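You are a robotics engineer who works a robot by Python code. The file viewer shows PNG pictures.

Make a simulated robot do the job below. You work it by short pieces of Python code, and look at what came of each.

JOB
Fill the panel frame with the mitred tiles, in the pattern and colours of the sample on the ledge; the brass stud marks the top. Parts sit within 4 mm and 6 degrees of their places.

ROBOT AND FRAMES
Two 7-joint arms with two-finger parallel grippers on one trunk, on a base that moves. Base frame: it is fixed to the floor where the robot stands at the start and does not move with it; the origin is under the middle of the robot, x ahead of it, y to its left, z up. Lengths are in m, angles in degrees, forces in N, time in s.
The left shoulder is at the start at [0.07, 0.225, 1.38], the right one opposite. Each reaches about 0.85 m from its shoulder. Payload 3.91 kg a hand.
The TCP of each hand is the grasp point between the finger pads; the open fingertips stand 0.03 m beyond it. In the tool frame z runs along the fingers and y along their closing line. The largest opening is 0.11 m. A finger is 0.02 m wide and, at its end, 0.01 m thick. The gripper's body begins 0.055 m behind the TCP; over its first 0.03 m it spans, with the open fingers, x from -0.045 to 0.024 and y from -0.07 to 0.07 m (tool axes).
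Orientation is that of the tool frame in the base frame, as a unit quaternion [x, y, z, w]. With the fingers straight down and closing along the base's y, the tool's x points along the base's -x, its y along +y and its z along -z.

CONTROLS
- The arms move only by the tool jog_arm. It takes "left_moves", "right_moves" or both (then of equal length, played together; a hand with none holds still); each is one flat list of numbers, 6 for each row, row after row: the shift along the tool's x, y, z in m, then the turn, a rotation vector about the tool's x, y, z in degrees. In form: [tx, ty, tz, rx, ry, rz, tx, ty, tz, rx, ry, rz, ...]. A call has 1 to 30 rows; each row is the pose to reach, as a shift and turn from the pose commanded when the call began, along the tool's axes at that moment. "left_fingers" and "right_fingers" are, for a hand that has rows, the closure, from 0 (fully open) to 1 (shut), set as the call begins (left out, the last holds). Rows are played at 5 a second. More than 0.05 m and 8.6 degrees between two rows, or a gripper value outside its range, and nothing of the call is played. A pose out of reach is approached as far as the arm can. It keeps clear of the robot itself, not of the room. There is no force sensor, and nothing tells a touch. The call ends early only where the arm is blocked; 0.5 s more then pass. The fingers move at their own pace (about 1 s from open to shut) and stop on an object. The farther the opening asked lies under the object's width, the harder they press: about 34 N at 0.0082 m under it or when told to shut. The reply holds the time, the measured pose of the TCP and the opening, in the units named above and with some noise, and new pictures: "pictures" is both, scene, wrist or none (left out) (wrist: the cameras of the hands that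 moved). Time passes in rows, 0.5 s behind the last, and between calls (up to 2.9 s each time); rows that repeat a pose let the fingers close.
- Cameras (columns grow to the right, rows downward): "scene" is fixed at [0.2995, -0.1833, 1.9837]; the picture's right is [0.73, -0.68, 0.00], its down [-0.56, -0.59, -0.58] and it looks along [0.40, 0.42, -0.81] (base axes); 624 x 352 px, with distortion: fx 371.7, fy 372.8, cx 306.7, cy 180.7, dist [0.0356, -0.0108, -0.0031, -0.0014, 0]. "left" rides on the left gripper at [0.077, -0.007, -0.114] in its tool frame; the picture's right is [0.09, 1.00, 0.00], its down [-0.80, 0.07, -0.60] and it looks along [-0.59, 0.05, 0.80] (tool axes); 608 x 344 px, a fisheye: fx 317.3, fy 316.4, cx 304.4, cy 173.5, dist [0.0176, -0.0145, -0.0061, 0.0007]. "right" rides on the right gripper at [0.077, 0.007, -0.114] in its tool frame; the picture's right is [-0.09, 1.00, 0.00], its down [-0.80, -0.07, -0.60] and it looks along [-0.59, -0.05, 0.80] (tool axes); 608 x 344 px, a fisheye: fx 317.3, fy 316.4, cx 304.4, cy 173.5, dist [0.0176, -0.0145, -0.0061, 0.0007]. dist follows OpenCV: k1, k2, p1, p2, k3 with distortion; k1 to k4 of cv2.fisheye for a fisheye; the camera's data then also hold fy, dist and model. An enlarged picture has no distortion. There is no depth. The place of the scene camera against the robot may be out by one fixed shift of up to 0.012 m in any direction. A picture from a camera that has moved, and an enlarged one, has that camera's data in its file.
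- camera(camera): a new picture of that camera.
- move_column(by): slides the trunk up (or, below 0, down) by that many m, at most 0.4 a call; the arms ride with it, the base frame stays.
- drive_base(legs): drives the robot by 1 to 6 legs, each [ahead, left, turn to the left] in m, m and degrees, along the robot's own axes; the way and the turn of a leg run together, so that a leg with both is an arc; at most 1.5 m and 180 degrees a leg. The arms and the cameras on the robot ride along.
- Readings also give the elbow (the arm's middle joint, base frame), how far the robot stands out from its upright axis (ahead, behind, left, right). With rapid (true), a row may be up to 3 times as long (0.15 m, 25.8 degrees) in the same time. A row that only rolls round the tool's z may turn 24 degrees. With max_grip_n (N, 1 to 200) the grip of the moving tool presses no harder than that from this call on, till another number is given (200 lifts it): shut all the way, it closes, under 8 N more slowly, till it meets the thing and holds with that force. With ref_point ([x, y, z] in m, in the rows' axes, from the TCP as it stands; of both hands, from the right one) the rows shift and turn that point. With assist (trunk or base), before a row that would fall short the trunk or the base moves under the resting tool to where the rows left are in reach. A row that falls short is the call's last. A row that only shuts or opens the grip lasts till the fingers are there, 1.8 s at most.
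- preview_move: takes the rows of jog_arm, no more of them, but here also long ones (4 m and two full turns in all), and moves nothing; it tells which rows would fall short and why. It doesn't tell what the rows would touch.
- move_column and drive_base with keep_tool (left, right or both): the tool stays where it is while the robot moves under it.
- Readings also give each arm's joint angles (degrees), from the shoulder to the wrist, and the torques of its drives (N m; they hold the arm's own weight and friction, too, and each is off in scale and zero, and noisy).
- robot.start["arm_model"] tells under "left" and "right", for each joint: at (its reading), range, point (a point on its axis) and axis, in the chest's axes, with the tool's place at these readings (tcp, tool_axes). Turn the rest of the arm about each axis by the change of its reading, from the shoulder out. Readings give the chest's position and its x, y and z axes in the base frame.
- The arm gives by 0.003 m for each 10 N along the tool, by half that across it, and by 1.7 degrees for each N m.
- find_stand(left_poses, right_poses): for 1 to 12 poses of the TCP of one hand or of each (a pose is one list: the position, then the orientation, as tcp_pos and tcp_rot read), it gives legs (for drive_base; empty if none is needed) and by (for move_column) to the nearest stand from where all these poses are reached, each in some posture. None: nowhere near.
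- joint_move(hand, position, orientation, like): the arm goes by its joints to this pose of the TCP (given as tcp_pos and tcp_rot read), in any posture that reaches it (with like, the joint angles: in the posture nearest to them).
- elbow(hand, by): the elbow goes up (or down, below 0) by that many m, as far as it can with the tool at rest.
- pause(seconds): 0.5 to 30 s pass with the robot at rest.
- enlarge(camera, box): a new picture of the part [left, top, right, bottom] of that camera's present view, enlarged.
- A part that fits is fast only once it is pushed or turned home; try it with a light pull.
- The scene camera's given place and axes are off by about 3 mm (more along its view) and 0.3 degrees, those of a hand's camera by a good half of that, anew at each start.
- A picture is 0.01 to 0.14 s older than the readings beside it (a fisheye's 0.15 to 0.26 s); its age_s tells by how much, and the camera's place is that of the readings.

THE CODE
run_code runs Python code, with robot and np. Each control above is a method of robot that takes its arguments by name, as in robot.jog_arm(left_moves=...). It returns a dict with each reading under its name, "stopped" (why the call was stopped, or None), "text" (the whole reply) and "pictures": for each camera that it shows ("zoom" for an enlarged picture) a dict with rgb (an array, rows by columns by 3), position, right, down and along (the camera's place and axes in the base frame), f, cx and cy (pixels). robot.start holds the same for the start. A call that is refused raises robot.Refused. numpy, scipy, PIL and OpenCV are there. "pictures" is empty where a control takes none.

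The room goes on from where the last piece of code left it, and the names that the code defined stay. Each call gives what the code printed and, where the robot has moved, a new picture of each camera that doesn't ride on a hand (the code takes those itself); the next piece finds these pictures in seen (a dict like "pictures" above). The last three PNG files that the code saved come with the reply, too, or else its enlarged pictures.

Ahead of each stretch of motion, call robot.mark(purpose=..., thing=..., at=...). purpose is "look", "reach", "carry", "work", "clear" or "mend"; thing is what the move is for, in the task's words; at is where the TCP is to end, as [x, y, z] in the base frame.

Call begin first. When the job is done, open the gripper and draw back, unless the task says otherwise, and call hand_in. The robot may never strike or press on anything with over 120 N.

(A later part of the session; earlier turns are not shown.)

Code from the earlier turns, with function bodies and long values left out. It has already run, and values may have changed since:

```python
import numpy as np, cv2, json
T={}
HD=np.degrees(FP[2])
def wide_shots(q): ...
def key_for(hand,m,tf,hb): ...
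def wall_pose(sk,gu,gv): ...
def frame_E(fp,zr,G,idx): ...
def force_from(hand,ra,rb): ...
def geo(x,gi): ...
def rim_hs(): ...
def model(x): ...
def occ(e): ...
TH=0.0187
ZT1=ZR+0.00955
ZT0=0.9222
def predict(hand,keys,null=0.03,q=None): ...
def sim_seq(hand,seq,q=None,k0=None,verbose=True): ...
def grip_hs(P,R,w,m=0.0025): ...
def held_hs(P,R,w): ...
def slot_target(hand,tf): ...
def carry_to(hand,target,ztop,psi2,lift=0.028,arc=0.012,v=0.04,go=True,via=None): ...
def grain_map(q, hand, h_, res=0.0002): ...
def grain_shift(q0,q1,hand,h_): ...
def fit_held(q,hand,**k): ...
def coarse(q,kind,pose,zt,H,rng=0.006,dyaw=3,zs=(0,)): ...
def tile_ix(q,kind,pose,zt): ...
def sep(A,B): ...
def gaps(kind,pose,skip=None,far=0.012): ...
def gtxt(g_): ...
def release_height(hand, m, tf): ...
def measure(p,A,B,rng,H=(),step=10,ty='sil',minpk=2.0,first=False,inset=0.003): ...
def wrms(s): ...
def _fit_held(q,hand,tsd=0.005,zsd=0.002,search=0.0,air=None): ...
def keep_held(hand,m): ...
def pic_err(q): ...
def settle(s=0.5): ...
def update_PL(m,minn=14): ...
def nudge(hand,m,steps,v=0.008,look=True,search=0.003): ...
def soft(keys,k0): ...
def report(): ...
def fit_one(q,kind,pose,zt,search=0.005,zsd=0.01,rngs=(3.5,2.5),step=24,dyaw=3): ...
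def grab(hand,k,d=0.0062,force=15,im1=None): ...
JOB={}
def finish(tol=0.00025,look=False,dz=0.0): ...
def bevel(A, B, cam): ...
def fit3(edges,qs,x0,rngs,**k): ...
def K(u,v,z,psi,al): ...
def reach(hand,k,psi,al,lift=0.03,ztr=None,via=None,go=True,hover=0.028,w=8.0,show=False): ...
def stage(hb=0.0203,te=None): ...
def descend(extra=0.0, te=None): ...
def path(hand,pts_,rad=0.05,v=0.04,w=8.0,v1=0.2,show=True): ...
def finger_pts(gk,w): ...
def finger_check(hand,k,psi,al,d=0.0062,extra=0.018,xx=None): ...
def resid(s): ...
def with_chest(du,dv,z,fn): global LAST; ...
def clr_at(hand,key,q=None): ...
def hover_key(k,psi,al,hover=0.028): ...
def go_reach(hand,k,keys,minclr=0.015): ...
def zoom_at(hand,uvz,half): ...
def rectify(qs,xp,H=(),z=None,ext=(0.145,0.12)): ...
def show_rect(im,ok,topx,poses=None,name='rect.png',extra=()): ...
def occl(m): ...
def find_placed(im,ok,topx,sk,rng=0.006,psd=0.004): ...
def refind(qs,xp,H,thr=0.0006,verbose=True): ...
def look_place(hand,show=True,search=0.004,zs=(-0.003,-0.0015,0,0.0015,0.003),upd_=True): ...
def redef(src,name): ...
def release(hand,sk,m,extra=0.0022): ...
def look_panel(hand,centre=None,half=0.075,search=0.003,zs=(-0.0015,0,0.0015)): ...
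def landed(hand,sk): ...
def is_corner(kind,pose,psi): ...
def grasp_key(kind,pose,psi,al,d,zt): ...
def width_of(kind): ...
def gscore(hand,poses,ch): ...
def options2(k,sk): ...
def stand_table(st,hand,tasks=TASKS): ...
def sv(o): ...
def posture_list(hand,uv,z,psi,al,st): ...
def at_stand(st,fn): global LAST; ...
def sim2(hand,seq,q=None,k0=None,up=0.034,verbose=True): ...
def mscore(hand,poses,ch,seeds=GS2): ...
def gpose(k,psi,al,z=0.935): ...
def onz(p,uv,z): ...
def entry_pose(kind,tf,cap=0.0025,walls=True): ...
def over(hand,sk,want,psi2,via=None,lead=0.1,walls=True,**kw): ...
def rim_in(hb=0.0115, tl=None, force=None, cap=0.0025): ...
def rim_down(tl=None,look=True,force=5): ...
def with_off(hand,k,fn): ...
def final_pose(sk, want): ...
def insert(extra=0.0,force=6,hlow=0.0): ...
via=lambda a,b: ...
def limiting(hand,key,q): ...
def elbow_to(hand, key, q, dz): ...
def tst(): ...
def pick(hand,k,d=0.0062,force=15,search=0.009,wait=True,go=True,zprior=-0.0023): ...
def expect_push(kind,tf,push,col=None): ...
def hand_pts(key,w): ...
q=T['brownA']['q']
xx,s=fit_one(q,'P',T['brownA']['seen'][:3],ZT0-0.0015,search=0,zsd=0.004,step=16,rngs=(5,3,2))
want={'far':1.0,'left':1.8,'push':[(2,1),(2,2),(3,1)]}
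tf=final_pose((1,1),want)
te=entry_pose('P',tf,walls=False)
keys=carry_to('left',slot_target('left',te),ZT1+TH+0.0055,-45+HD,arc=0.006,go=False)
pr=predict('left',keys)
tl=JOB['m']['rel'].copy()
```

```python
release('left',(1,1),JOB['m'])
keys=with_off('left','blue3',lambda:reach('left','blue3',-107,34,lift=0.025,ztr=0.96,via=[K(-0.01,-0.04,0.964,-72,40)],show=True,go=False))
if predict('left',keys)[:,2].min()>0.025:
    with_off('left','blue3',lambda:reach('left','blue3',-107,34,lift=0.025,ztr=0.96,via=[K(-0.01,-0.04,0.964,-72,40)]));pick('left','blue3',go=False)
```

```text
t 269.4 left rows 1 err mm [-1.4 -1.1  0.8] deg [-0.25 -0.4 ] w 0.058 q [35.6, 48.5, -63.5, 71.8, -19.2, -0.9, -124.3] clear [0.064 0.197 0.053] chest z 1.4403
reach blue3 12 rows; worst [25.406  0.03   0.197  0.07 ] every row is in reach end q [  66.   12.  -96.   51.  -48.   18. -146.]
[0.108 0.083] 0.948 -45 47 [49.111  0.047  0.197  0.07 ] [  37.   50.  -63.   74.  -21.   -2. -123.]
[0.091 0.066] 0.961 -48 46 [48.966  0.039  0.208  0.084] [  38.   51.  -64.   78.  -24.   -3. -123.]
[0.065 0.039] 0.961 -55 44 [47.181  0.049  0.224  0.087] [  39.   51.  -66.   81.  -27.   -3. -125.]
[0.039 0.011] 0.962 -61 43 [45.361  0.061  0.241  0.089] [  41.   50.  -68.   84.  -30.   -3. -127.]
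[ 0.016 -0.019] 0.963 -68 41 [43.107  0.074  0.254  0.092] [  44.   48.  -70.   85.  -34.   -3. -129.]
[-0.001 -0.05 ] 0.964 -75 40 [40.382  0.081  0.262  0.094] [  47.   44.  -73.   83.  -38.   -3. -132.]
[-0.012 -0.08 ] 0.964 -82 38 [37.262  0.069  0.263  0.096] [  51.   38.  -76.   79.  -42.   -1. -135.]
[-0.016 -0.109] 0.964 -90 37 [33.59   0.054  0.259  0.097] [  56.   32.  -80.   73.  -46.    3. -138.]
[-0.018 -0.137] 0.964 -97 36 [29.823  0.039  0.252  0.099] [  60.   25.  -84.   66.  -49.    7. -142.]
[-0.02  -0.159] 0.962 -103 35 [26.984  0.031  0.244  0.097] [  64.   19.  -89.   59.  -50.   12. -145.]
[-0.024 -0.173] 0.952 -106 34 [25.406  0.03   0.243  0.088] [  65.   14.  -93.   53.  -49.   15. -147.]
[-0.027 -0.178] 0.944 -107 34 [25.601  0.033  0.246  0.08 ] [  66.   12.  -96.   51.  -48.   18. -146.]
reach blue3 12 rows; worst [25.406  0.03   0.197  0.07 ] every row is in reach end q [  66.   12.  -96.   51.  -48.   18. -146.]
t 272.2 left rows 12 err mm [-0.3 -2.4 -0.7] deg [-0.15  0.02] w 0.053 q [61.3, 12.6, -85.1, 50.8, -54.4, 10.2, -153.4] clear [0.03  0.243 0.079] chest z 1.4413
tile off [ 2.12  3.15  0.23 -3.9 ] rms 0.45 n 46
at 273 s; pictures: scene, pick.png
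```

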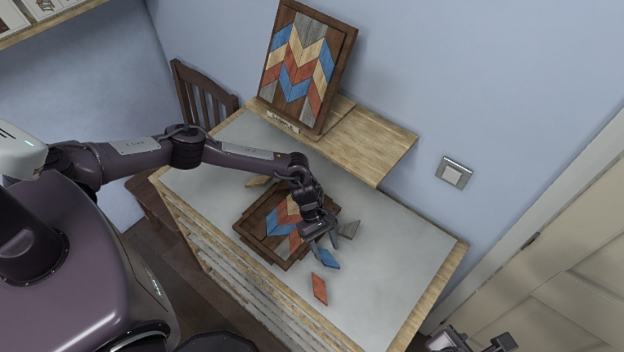

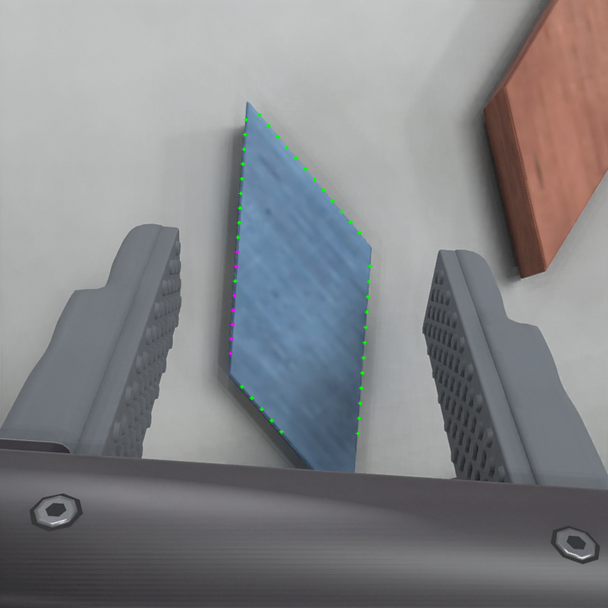

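```python
grab('left','blue3',d=0.0057)
want={(1,1):0.35,'left':1.4,'push':[(2,2),(2,3),(3,2)]}
tf=final_pose((1,2),want);te=entry_pose('/',tf,walls=False);via=lambda a,b:[K(-0.02,-0.04,a[2],-76,34)]
keys=carry_to('left',slot_target('left',te),ZT1+TH+0.0055,-45+HD,arc=0.007,via=via,go=False);pr=predict('left',keys)
if pr[:,2].min()>0.025: m=over('left',(1,2),want,-45,arc=0.007,via=via,walls=False)
```

```text
t 274.4 left rows 4 err mm [-1.6 -2.  -0.7] deg [ 0.06 -0.07] w 0.053 q [59.5, 9.0, -87.4, 43.5, -51.5, 12.5, -155.7] clear [0.035 0.246 0.048] chest z 1.4413
t 276.0 left rows 1 err mm [-1.3 -1.6 -0.1] deg [ 0.06 -0.07] w 0.034 q [59.5, 9.2, -87.4, 43.7, -51.6, 12.6, -155.7] clear [0.035 0.246 0.049] chest z 1.4413
gripped: shift [ 0.02 -0.46  0.26  0.01] depth 5.7 rms 0.44
carry 11 rows; worst [19.592  0.029  0.237  0.069] every row is in reach end q [  48.   56.  -79.   86.  -29.  -12. -109.]
final [-0.493 -0.909] left:1.4 21:1.7 22:0.9 23:2.0 11:0.3 | entry [-4.6264  1.6056] left:-0.2 21:6.2 22:2.5 23:2.7 11:2.5
carry 11 rows; worst [19.586  0.029  0.238  0.069] every row is in reach end q [  48.   56.  -79.   86.  -29.  -12. -109.]
t 279.2 left rows 11 err mm [-1.5 -2.3 -0.9] deg [-0.38 -0.17] w 0.034 q [39.4, 54.4, -66.3, 87.2, -33.1, -14.9, -114.1] clear [0.056 0.239 0.085] chest z 1.4417
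held moved [-0.44  0.32 -0.31  1.1  -0.06 -0.01] tilt [0.04 0.02] depth 6.8 rms 0.43
frame [2.78 4.71 0.23] dz -1.22 tilt [ 0.02 -0.22] rms 0.44 n 667 | tile in frame [44.4  74.8  -0.92] bottom 25.6
  placed tiles differ by 21:(-0.5 0.1 0.0) 22:(-0.3 0.1 -0.0) 11:(-0.4 0.2 0.2)
  gaps left:-0.5 21:5.5 22:1.3 23:2.2 11:2.5
at 280 s; pictures: scene, pick.png, place.png
```

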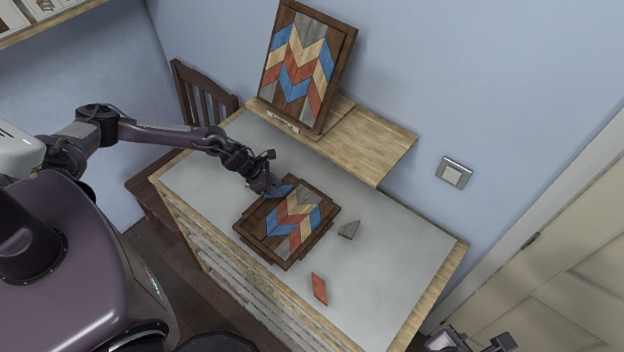

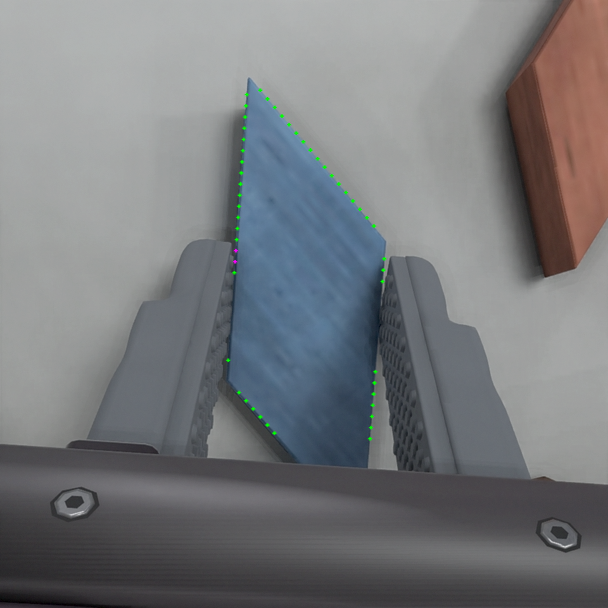

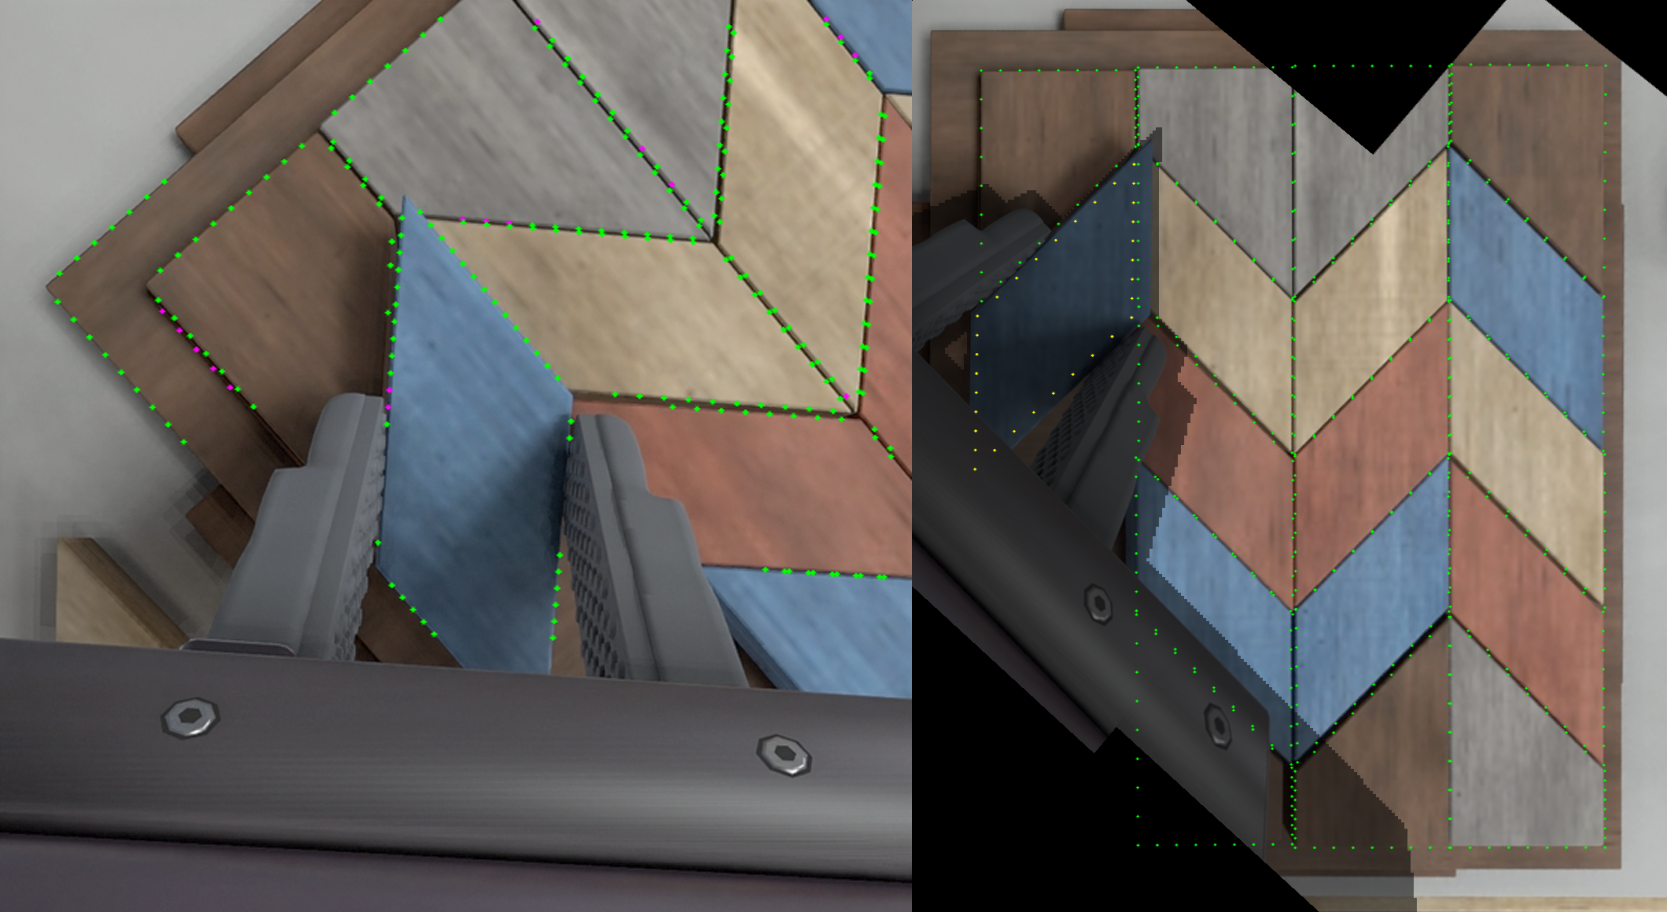

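```python
JOB['want']={'du':0.3,'left':1.5,'push':[(1,1),(2,2),(2,3),(3,2)]}
m=rim_in(hb=0.0115)
```

```text
entry [-5.7766  1.7387] left:-0.2 21:6.2 22:2.5 23:2.8 11:2.5 | low left:1.5 21:0.9 22:0.8 23:2.5 11:-0.4
t 281.0 left rows 4 err mm [-2.6 -1.1 -0. ] deg [-0.27 -0.28] w 0.034 q [39.0, 52.4, -66.8, 84.0, -31.6, -14.8, -114.9] clear [0.064 0.234 0.072] chest z 1.4417
held moved [ 0.06  0.04  0.06  0.31 -0.01  0.01] tilt [0.04 0.08] depth 7.1 rms 0.31
frame [2.85 3.9  0.25] dz -1.13 tilt [ 0.1  -0.07] rms 0.40 n 629 | tile in frame [50.15 74.37  0.15] bottom 11.7
  placed tiles differ by 42:(-0.3 -0.1 -0.0) 11:(0.8 0.9 0.2)
  gaps left:0.7 21:1.7 22:1.5 23:3.3 11:-0.5
  commanded [  5.6   -1.26 -14.07] missed by [0.16 0.82 0.2  0.15] F [-1.2  1.2  2.2]
at 281 s; pictures: scene, place.png
```

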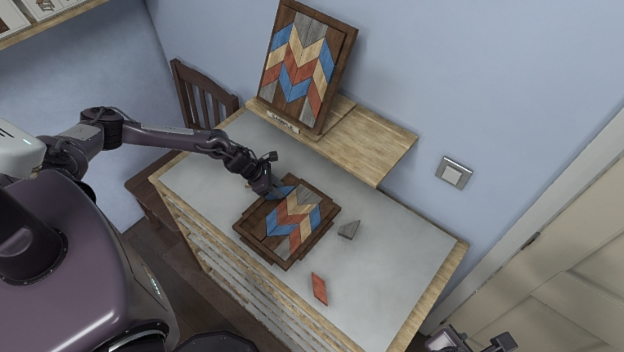

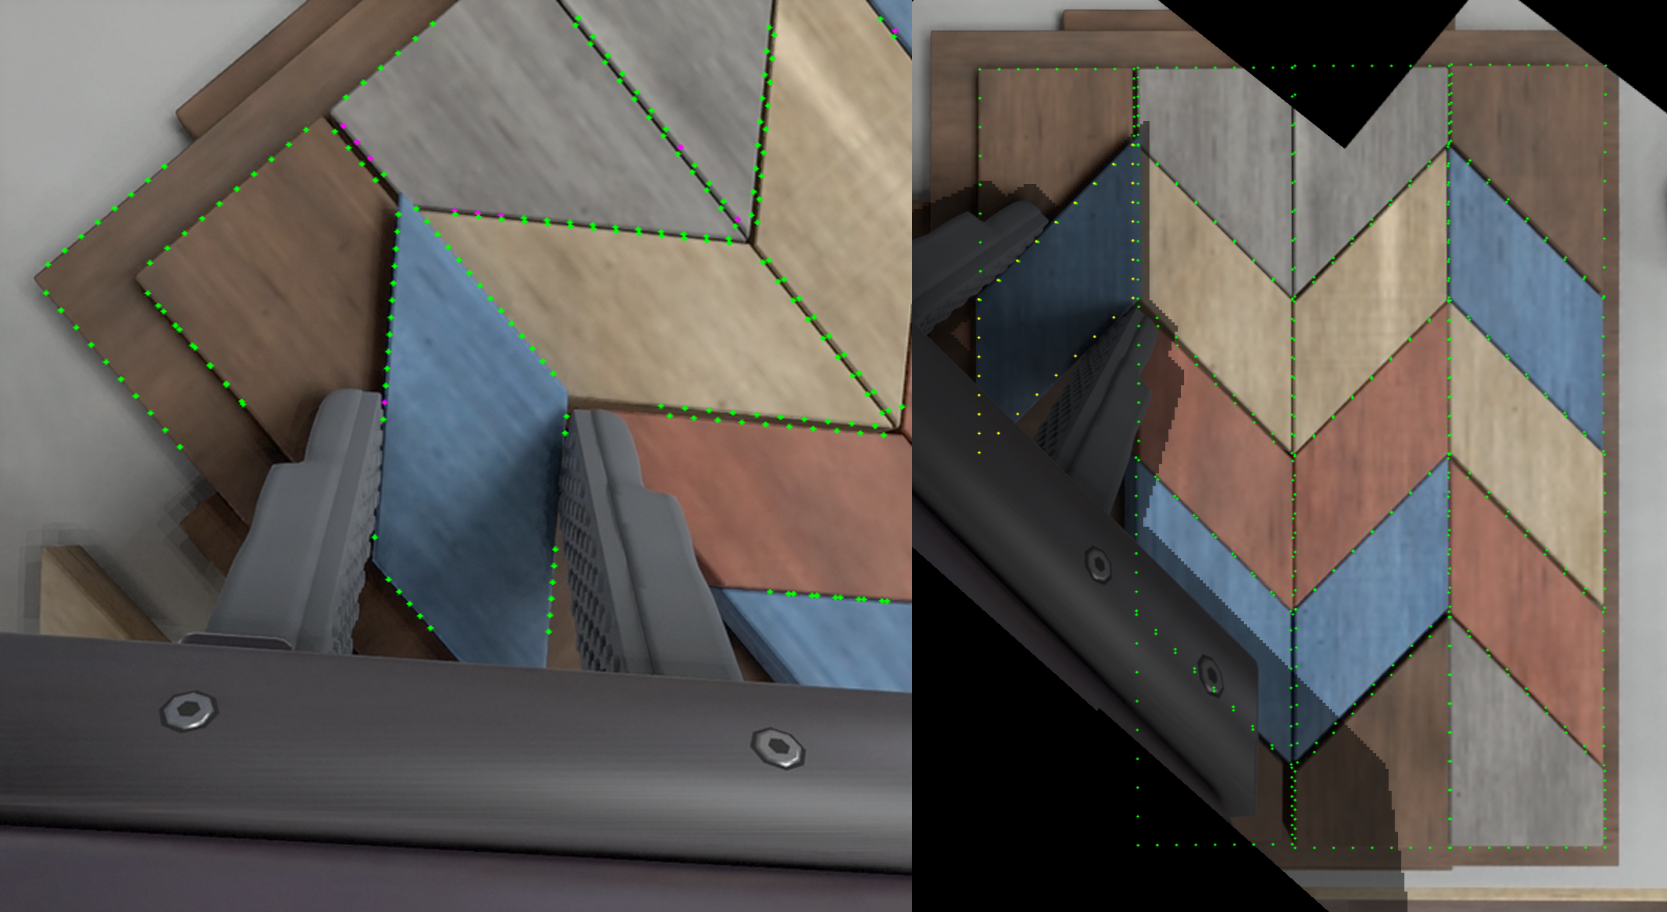

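```python
tl=JOB['m']['rel'].copy();tl[1]-=0.0007;tl[2]=0
m=rim_down(tl=tl,force=5)
```

```text
t 282.4 left rows 3 err mm [-1.6 -2.   1.7] deg [-0.2  -0.43] w 0.0345 q [39.1, 51.9, -67.0, 83.4, -31.5, -14.7, -115.2] clear [0.065 0.233 0.07 ] chest z 1.4417
held moved [ 0.01 -0.    0.06  0.15 -0.03 -0.03] tilt [0.1  0.11] depth 7.0 rms 0.48
frame [2.49 4.28 0.2 ] dz -1.84 tilt [ 0.11 -0.05] rms 0.37 n 629 | tile in frame [50.35 73.23  0.14] bottom 8.8
  placed tiles differ by 11:(0.5 0.5 0.1)
  gaps left:1.8 21:0.6 22:0.4 23:2.6 11:0.4
  missed by [ 0.2  -0.43  0.56] F [ 0.9 -0.5 -1.3]
at 283 s; pictures: scene, place.png
```

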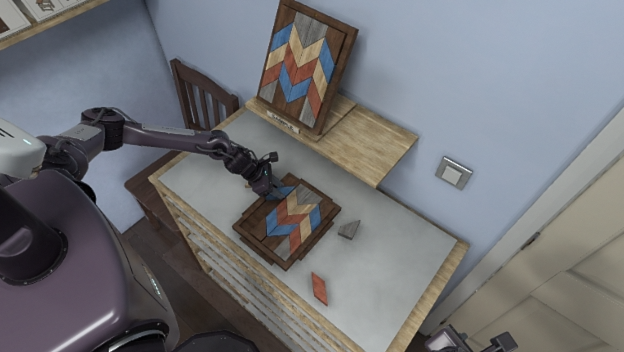

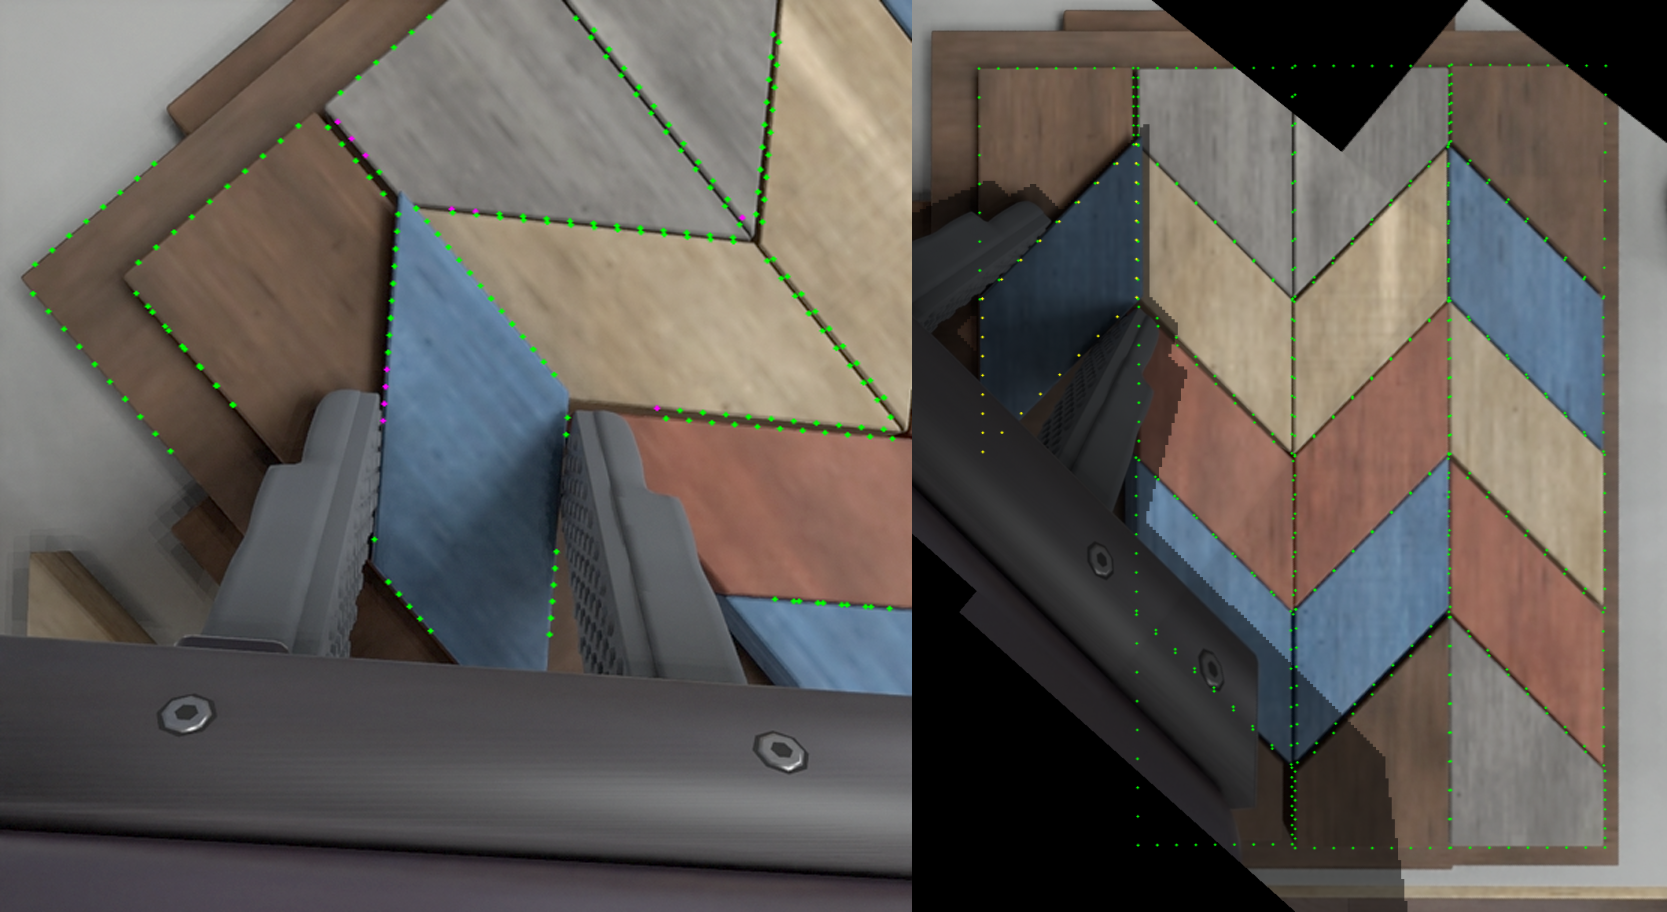

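```python
release('left',(1,2),JOB['m'])
keys=with_off('left','cream4',lambda:reach('left','cream4',-43,32,lift=0.022,ztr=0.955));pick('left','cream4',go=False)
```

```text
t 283.8 left rows 1 err mm [-2.2 -2.5  0. ] deg [-0.15  0.1 ] w 0.0382 q [38.8, 52.1, -67.0, 83.6, -31.0, -14.6, -115.3] clear [0.068 0.235 0.068] chest z 1.4417
reach cream4 6 rows; worst [49.131  0.042  0.232  0.082] every row is in reach end q [  39.   63.  -67.   83.  -33.   -5. -116.]
t 285.4 left rows 6 err mm [-2.2 -1.   0.1] deg [-0.17  0.1 ] w 0.0525 q [37.1, 63.2, -65.2, 84.4, -32.9, -5.9, -116.0] clear [0.057 0.234 0.082] chest z 1.4417
tile off [ 2.83  6.   -0.25 -2.26] rms 0.58 n 46
at 286 s; pictures: scene, pick.png
```

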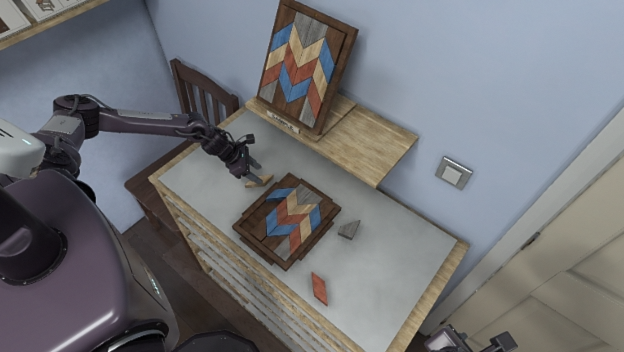

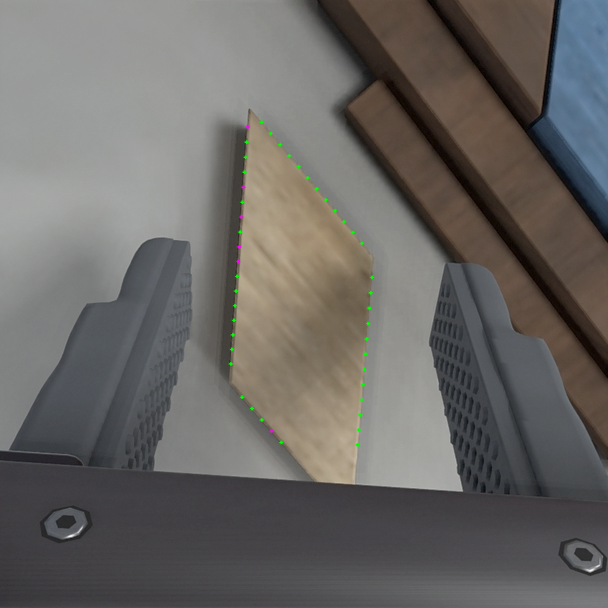

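```python
grab('left','cream4',d=0.0057)
want={'du':0.7,'left':1.4,'push':[(1,2),(2,3),(2,4),(3,3)]}
m=over('left',(1,3),want,-45,arc=0.004,walls=False)
```

```text
t 287.0 left rows 4 err mm [-1.4 -1.8 -0.3] deg [ 0.   -0.14] w 0.0525 q [35.8, 59.8, -66.4, 79.1, -30.2, -4.7, -118.6] clear [0.081 0.231 0.052] chest z 1.4417
t 288.6 left rows 1 err mm [-0.7 -1.5 -1.2] deg [0.2  0.12] w 0.0339 q [35.9, 59.8, -66.4, 78.9, -30.2, -4.3, -118.6] clear [0.082 0.231 0.051] chest z 1.4417
gripped: shift [-0.18  0.38  0.28  0.73] depth 6.4 rms 0.35
final [ 0.6983 -0.9077] left:1.4 22:1.0 23:1.1 24:1.0 12:0.2 | entry [-5.4084  2.2558] left:-0.9 22:6.4 23:3.4 24:2.5 12:2.5
carry 6 rows; worst [48.44   0.054  0.231  0.072] every row is in reach end q [  37.   59.  -68.   96.  -32.  -19. -111.]
t 290.2 left rows 6 err mm [-0.6 -2.5 -0.4] deg [0.14 0.01] w 0.0339 q [35.1, 59.0, -66.4, 97.1, -31.8, -20.1, -110.8] clear [0.09  0.284 0.086] chest z 1.4417
  found moved 25:(1.3 3.2 -0.5)
held moved [-0.17  0.02 -0.07  0.28 -0.02 -0.03] tilt [0.18 0.19] depth 6.7 rms 0.51
frame [2.35 4.45 0.26] dz -1.06 tilt [ 0.01 -0.23] rms 0.44 n 791 | tile in frame [-4.96 76.01 -0.15] bottom 24.6
  placed tiles differ by 33:(0.3 0.0 -0.0) 11:(0.4 0.3 -0.0) 12:(-0.5 0.4 0.1)
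  gaps left:-1.1 22:6.6 23:3.5 24:2.7 12:2.4
at 291 s; pictures: scene, pick.png, place.png
```

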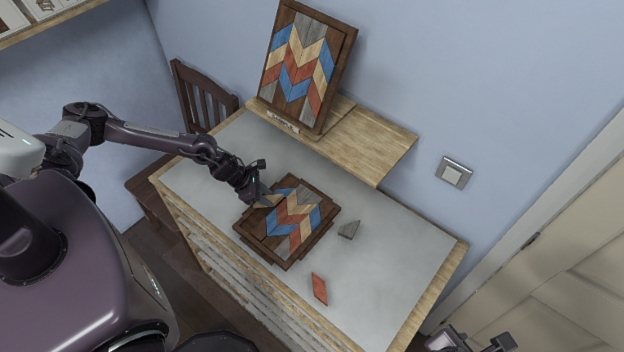

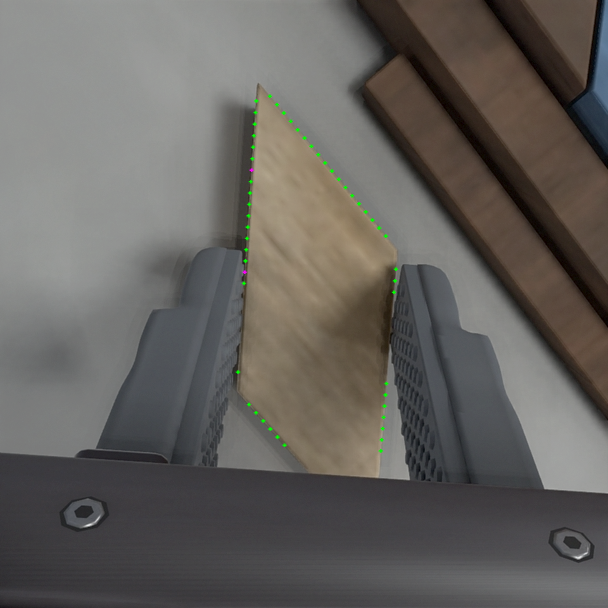

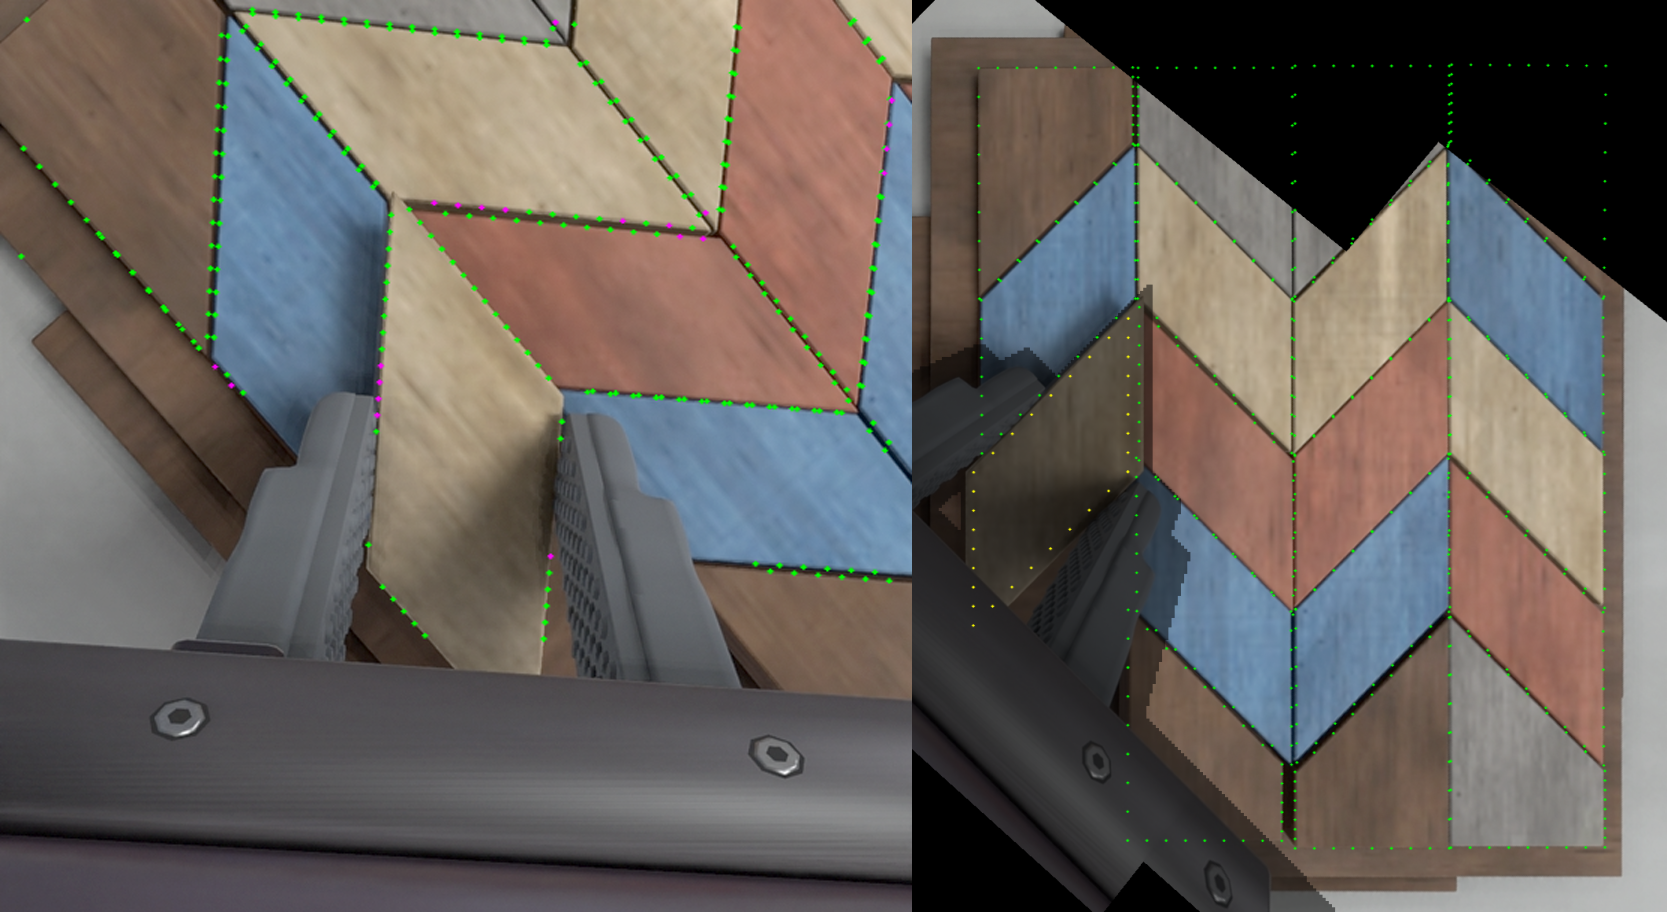

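```python
JOB['want']={'du':0.5,'left':1.6,'push':[(1,2),(2,3),(2,4),(3,3)]}
m=rim_in(hb=0.0113,force=6)
```

```text
entry [-5.3088  2.3612] left:-0.8 22:6.4 23:3.3 24:2.5 12:2.5 | low left:1.6 22:1.0 23:1.0 24:0.9 12:0.4
t 291.8 left rows 4 err mm [-0.9 -1.6 -1.4] deg [ 0.16 -0.05] w 0.0341 q [35.0, 56.9, -67.0, 93.8, -30.8, -19.4, -112.4] clear [0.095 0.279 0.072] chest z 1.4417
held moved [ 0.03  0.04  0.04  0.15  0.   -0.04] tilt [0.24 0.18] depth 6.9 rms 0.36
frame [2.54 4.08 0.3 ] dz -1.18 tilt [-0.03 -0.2 ] rms 0.44 n 735 | tile in frame [ 0.46 73.86 -0.1 ] bottom 11.6
  gaps left:1.1 22:1.3 23:1.5 24:1.2 12:0.0
  commanded [  5.46  -2.57 -13.33] missed by [-0.04  0.42  0.26 -0.1 ] F [-1.7  0.5  2.6]
at 292 s; pictures: scene, place.png
```

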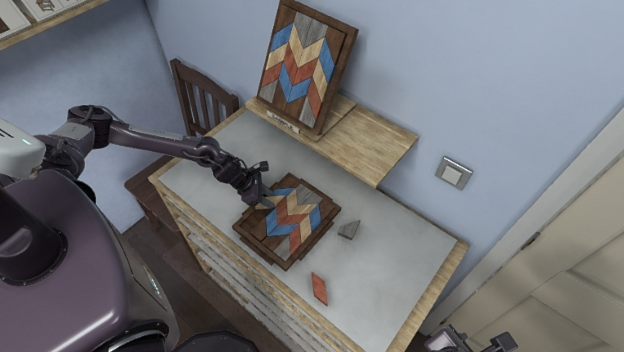

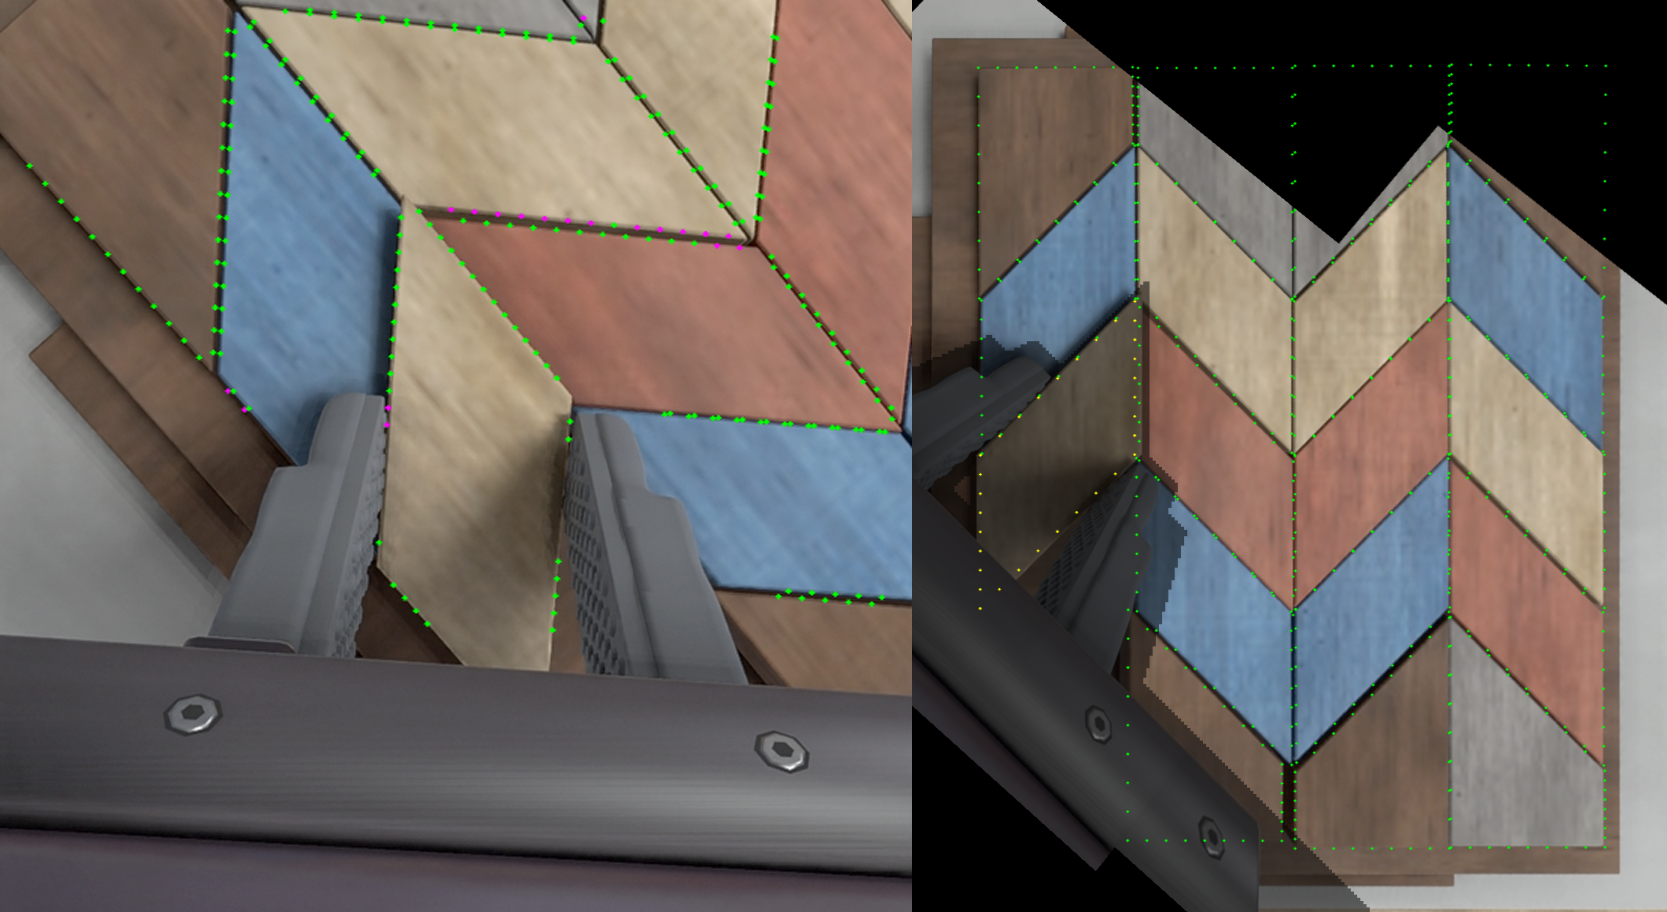

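```python
import inspect
print(JOB.keys())
print({k:(v if k!='m' else {kk:(vv if not hasattr(vv,'shape') or np.size(vv)<10 else vv.shape) for kk,vv in v.items()}) for k,v in JOB.items()})
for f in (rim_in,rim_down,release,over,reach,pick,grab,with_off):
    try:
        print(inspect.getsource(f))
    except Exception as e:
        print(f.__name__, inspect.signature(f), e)
```

```text
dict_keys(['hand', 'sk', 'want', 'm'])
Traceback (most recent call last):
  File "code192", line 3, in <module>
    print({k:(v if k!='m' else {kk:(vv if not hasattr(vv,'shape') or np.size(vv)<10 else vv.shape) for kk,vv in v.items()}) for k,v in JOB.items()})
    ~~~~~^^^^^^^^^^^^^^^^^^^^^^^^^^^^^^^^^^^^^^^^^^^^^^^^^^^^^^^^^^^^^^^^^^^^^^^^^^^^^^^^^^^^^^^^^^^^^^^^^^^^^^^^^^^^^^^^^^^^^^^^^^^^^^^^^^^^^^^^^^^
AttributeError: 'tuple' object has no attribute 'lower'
at 292 s; pictures: none, as the robot has not moved
```

```python
import inspect
tl=JOB['m']['rel'].copy(); tl[1]-=0.0003; tl[2]=0
r=rim_down(tl=tl,force=5)
print(JOB['m']['rel'],JOB['m']['hb'])
```

```text
t 293.1 left rows 3 err mm [-0.6 -2.3  0.7] deg [-0.08 -0.02] w 0.0341 q [34.9, 56.6, -67.2, 93.4, -30.5, -19.4, -112.7] clear [0.096 0.279 0.071] chest z 1.4417
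  found moved 41:(1.0 0.7 0.3)
held moved [-0.02  0.01  0.02  0.04 -0.03 -0.06] tilt [0.22 0.19] depth 6.7 rms 0.60
frame [2.46 4.21 0.34] dz -1.73 tilt [-0.01 -0.24] rms 0.48 n 725 | tile in frame [ 0.52 73.39 -0.14] bottom 8.5
  gaps left:1.5 22:0.9 23:1.0 24:0.9 12:0.4
  missed by [ 0.06 -0.17  0.43] F [ 0.8 -0.5 -1.4]
[ 0.0005  0.0734 -0.0025] 0.00845321642642305
at 294 s; pictures: scene, place.png
```

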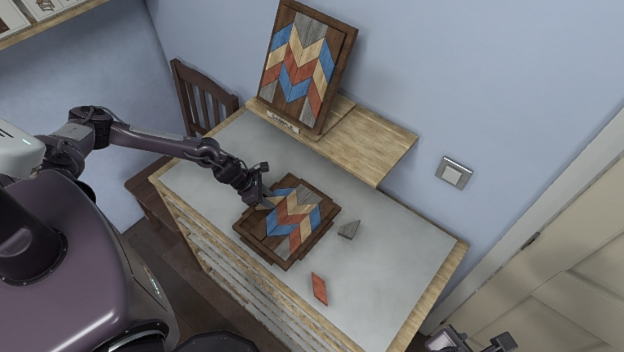

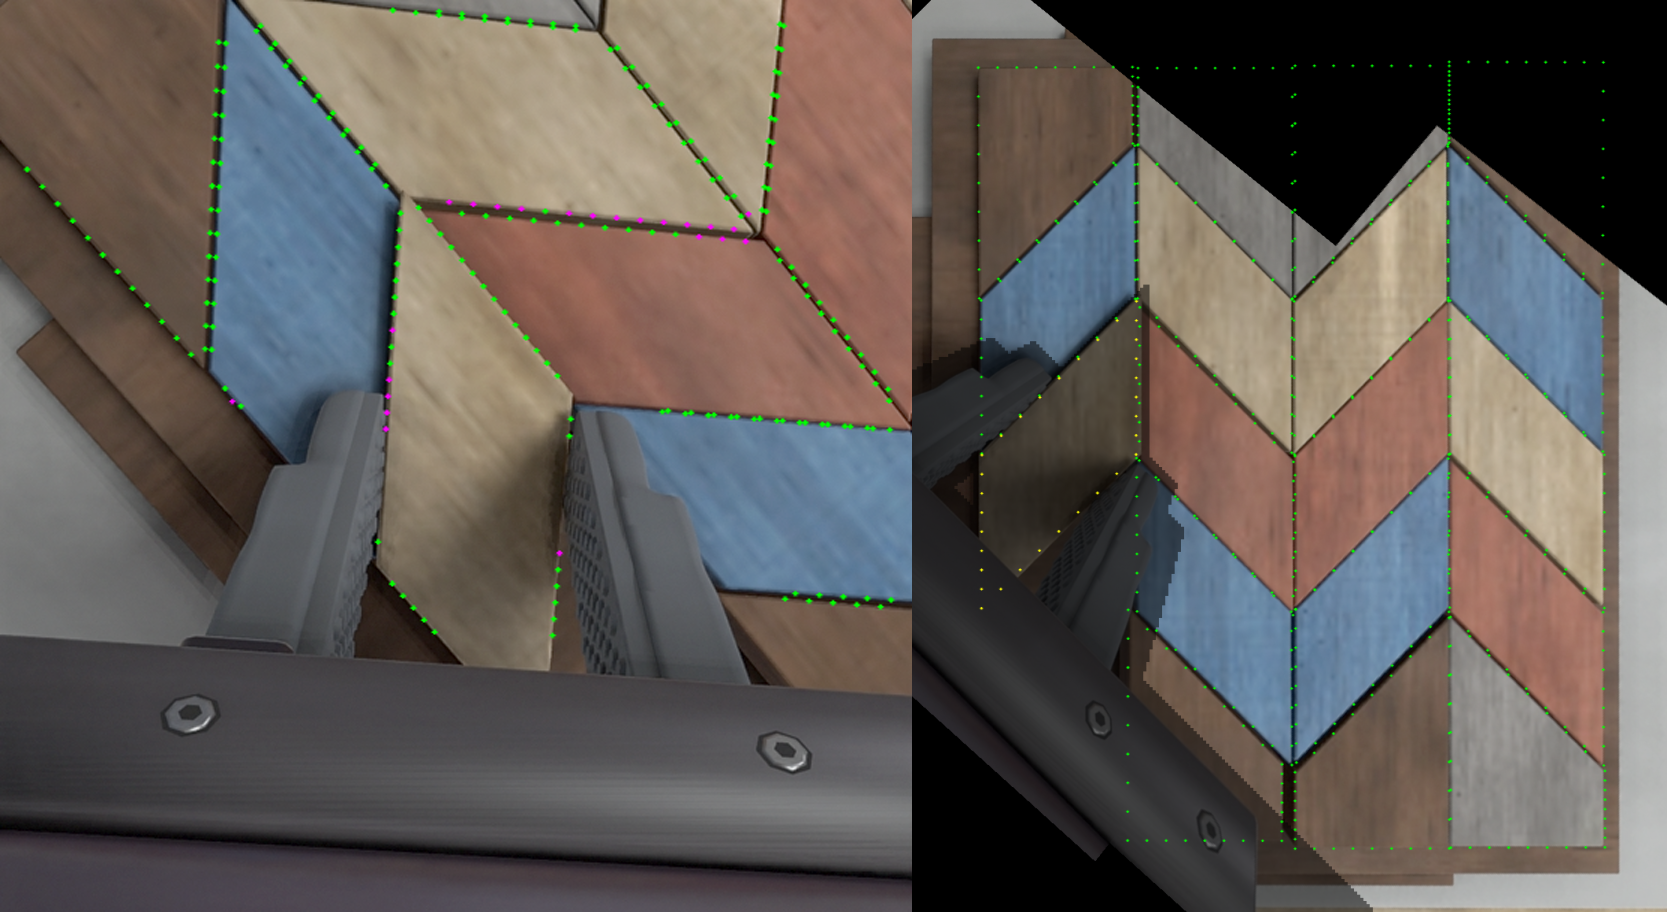

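```python
release('left',(1,3),JOB['m'])
with_off('left','red3',lambda:reach('left','red3',-134,24,lift=0.025,ztr=0.96,go=False,show=True))
```

```text
t 294.4 left rows 1 err mm [-2.7 -1.5 -0.1] deg [-0.08 -0.02] w 0.0379 q [34.9, 56.7, -67.2, 93.3, -30.4, -19.3, -112.7] clear [0.098 0.28  0.07 ] chest z 1.4417
reach red3 14 rows; worst [17.406  0.075  0.278  0.088] every row is in reach end q [  73.   -3. -110.   51.  -54.   20. -154.]
[0.001 0.077] 0.951 -45 32 [49.241  0.084  0.278  0.09 ] [  37.   58.  -66.   95.  -33.  -19. -111.]
[-0.007  0.057] 0.96 -51 31 [46.89   0.085  0.284  0.099] [  39.   56.  -67.   95.  -37.  -18. -114.]
[-0.017  0.03 ] 0.961 -59 31 [43.394  0.092  0.289  0.1  ] [  42.   53.  -69.   94.  -41.  -16. -118.]
[-0.027  0.004] 0.961 -67 30 [39.901  0.1    0.29   0.101] [  44.   50.  -71.   92.  -44.  -14. -122.]
[-0.037 -0.023] 0.961 -75 29 [36.56   0.097  0.293  0.102] [  48.   46.  -73.   90.  -47.  -12. -127.]
[-0.047 -0.049] 0.962 -83 29 [33.496  0.089  0.296  0.103] [  51.   41.  -75.   87.  -51.  -10. -131.]
[-0.057 -0.075] 0.962 -91 28 [30.809  0.083  0.296  0.104] [  54.   36.  -78.   84.  -53.   -8. -135.]
[-0.067 -0.102] 0.962 -99 27 [28.574  0.078  0.291  0.105] [  58.   31.  -82.   80.  -55.   -5. -138.]
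[-0.078 -0.128] 0.963 -107 26 [26.839  0.075  0.288  0.105] [  61.   25.  -86.   75.  -57.   -2. -142.]
[-0.088 -0.155] 0.963 -115 26 [25.634  0.075  0.288  0.106] [  65.   19.  -90.   70.  -58.    2. -146.]
[-0.098 -0.181] 0.963 -122 25 [21.982  0.078  0.291  0.107] [  68.   12.  -95.   65.  -59.    7. -150.]
[-0.106 -0.201] 0.961 -128 25 [19.143  0.083  0.296  0.105] [  71.    6. -100.   59.  -58.   12. -153.]
[-0.111 -0.215] 0.952 -133 24 [17.406  0.089  0.302  0.096] [  72.    0. -106.   54.  -57.   16. -155.]
[-0.113 -0.221] 0.944 -134 24 [17.519  0.094  0.307  0.088] [  73.   -3. -110.   51.  -54.   20. -154.]
at 294 s; pictures: scene
```

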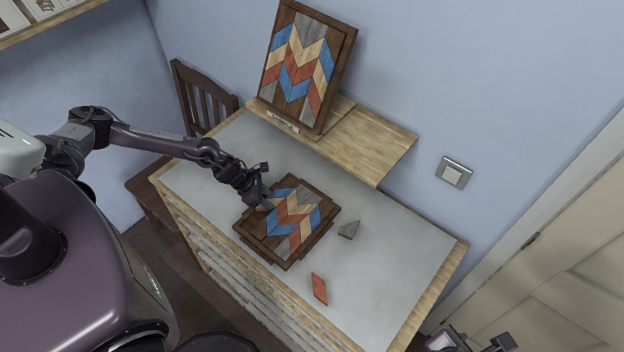

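```python
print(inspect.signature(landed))
settle()
look_panel('left',centre=None)
report()
```

```text
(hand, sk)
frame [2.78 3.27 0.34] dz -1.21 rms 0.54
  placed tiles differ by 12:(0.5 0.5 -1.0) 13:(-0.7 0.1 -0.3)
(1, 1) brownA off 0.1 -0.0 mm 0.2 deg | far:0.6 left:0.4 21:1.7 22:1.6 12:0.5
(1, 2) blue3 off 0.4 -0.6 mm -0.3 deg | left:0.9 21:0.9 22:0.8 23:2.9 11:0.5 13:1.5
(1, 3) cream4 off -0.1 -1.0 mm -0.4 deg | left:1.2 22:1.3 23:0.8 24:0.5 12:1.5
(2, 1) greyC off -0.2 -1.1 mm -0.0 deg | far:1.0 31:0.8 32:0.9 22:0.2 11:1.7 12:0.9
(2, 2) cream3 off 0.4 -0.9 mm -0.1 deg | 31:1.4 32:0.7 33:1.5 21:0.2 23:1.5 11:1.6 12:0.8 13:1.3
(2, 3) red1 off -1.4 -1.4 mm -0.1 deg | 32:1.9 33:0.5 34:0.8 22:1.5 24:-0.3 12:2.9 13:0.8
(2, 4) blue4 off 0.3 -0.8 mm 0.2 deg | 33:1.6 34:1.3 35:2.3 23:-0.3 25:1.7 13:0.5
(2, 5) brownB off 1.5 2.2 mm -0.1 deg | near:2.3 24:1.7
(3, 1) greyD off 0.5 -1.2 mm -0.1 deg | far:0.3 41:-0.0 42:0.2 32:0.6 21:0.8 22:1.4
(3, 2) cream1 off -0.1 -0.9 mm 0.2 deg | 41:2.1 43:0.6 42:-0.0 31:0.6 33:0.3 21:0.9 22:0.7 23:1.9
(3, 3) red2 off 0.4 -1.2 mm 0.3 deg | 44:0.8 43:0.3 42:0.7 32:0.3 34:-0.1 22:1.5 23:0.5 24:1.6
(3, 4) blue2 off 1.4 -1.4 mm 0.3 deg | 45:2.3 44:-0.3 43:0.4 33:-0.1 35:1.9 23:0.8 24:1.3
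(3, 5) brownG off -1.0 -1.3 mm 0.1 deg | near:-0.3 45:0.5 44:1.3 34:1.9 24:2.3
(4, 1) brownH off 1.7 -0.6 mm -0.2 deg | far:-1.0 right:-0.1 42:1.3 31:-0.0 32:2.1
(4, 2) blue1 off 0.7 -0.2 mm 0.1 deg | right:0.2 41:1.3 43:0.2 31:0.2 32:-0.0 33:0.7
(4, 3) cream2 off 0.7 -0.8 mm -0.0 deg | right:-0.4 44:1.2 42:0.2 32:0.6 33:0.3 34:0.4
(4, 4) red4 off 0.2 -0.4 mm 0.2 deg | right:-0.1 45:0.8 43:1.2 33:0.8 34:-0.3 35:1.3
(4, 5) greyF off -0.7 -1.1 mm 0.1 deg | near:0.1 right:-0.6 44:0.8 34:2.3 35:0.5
at 295 s; pictures: scene, after.png
```

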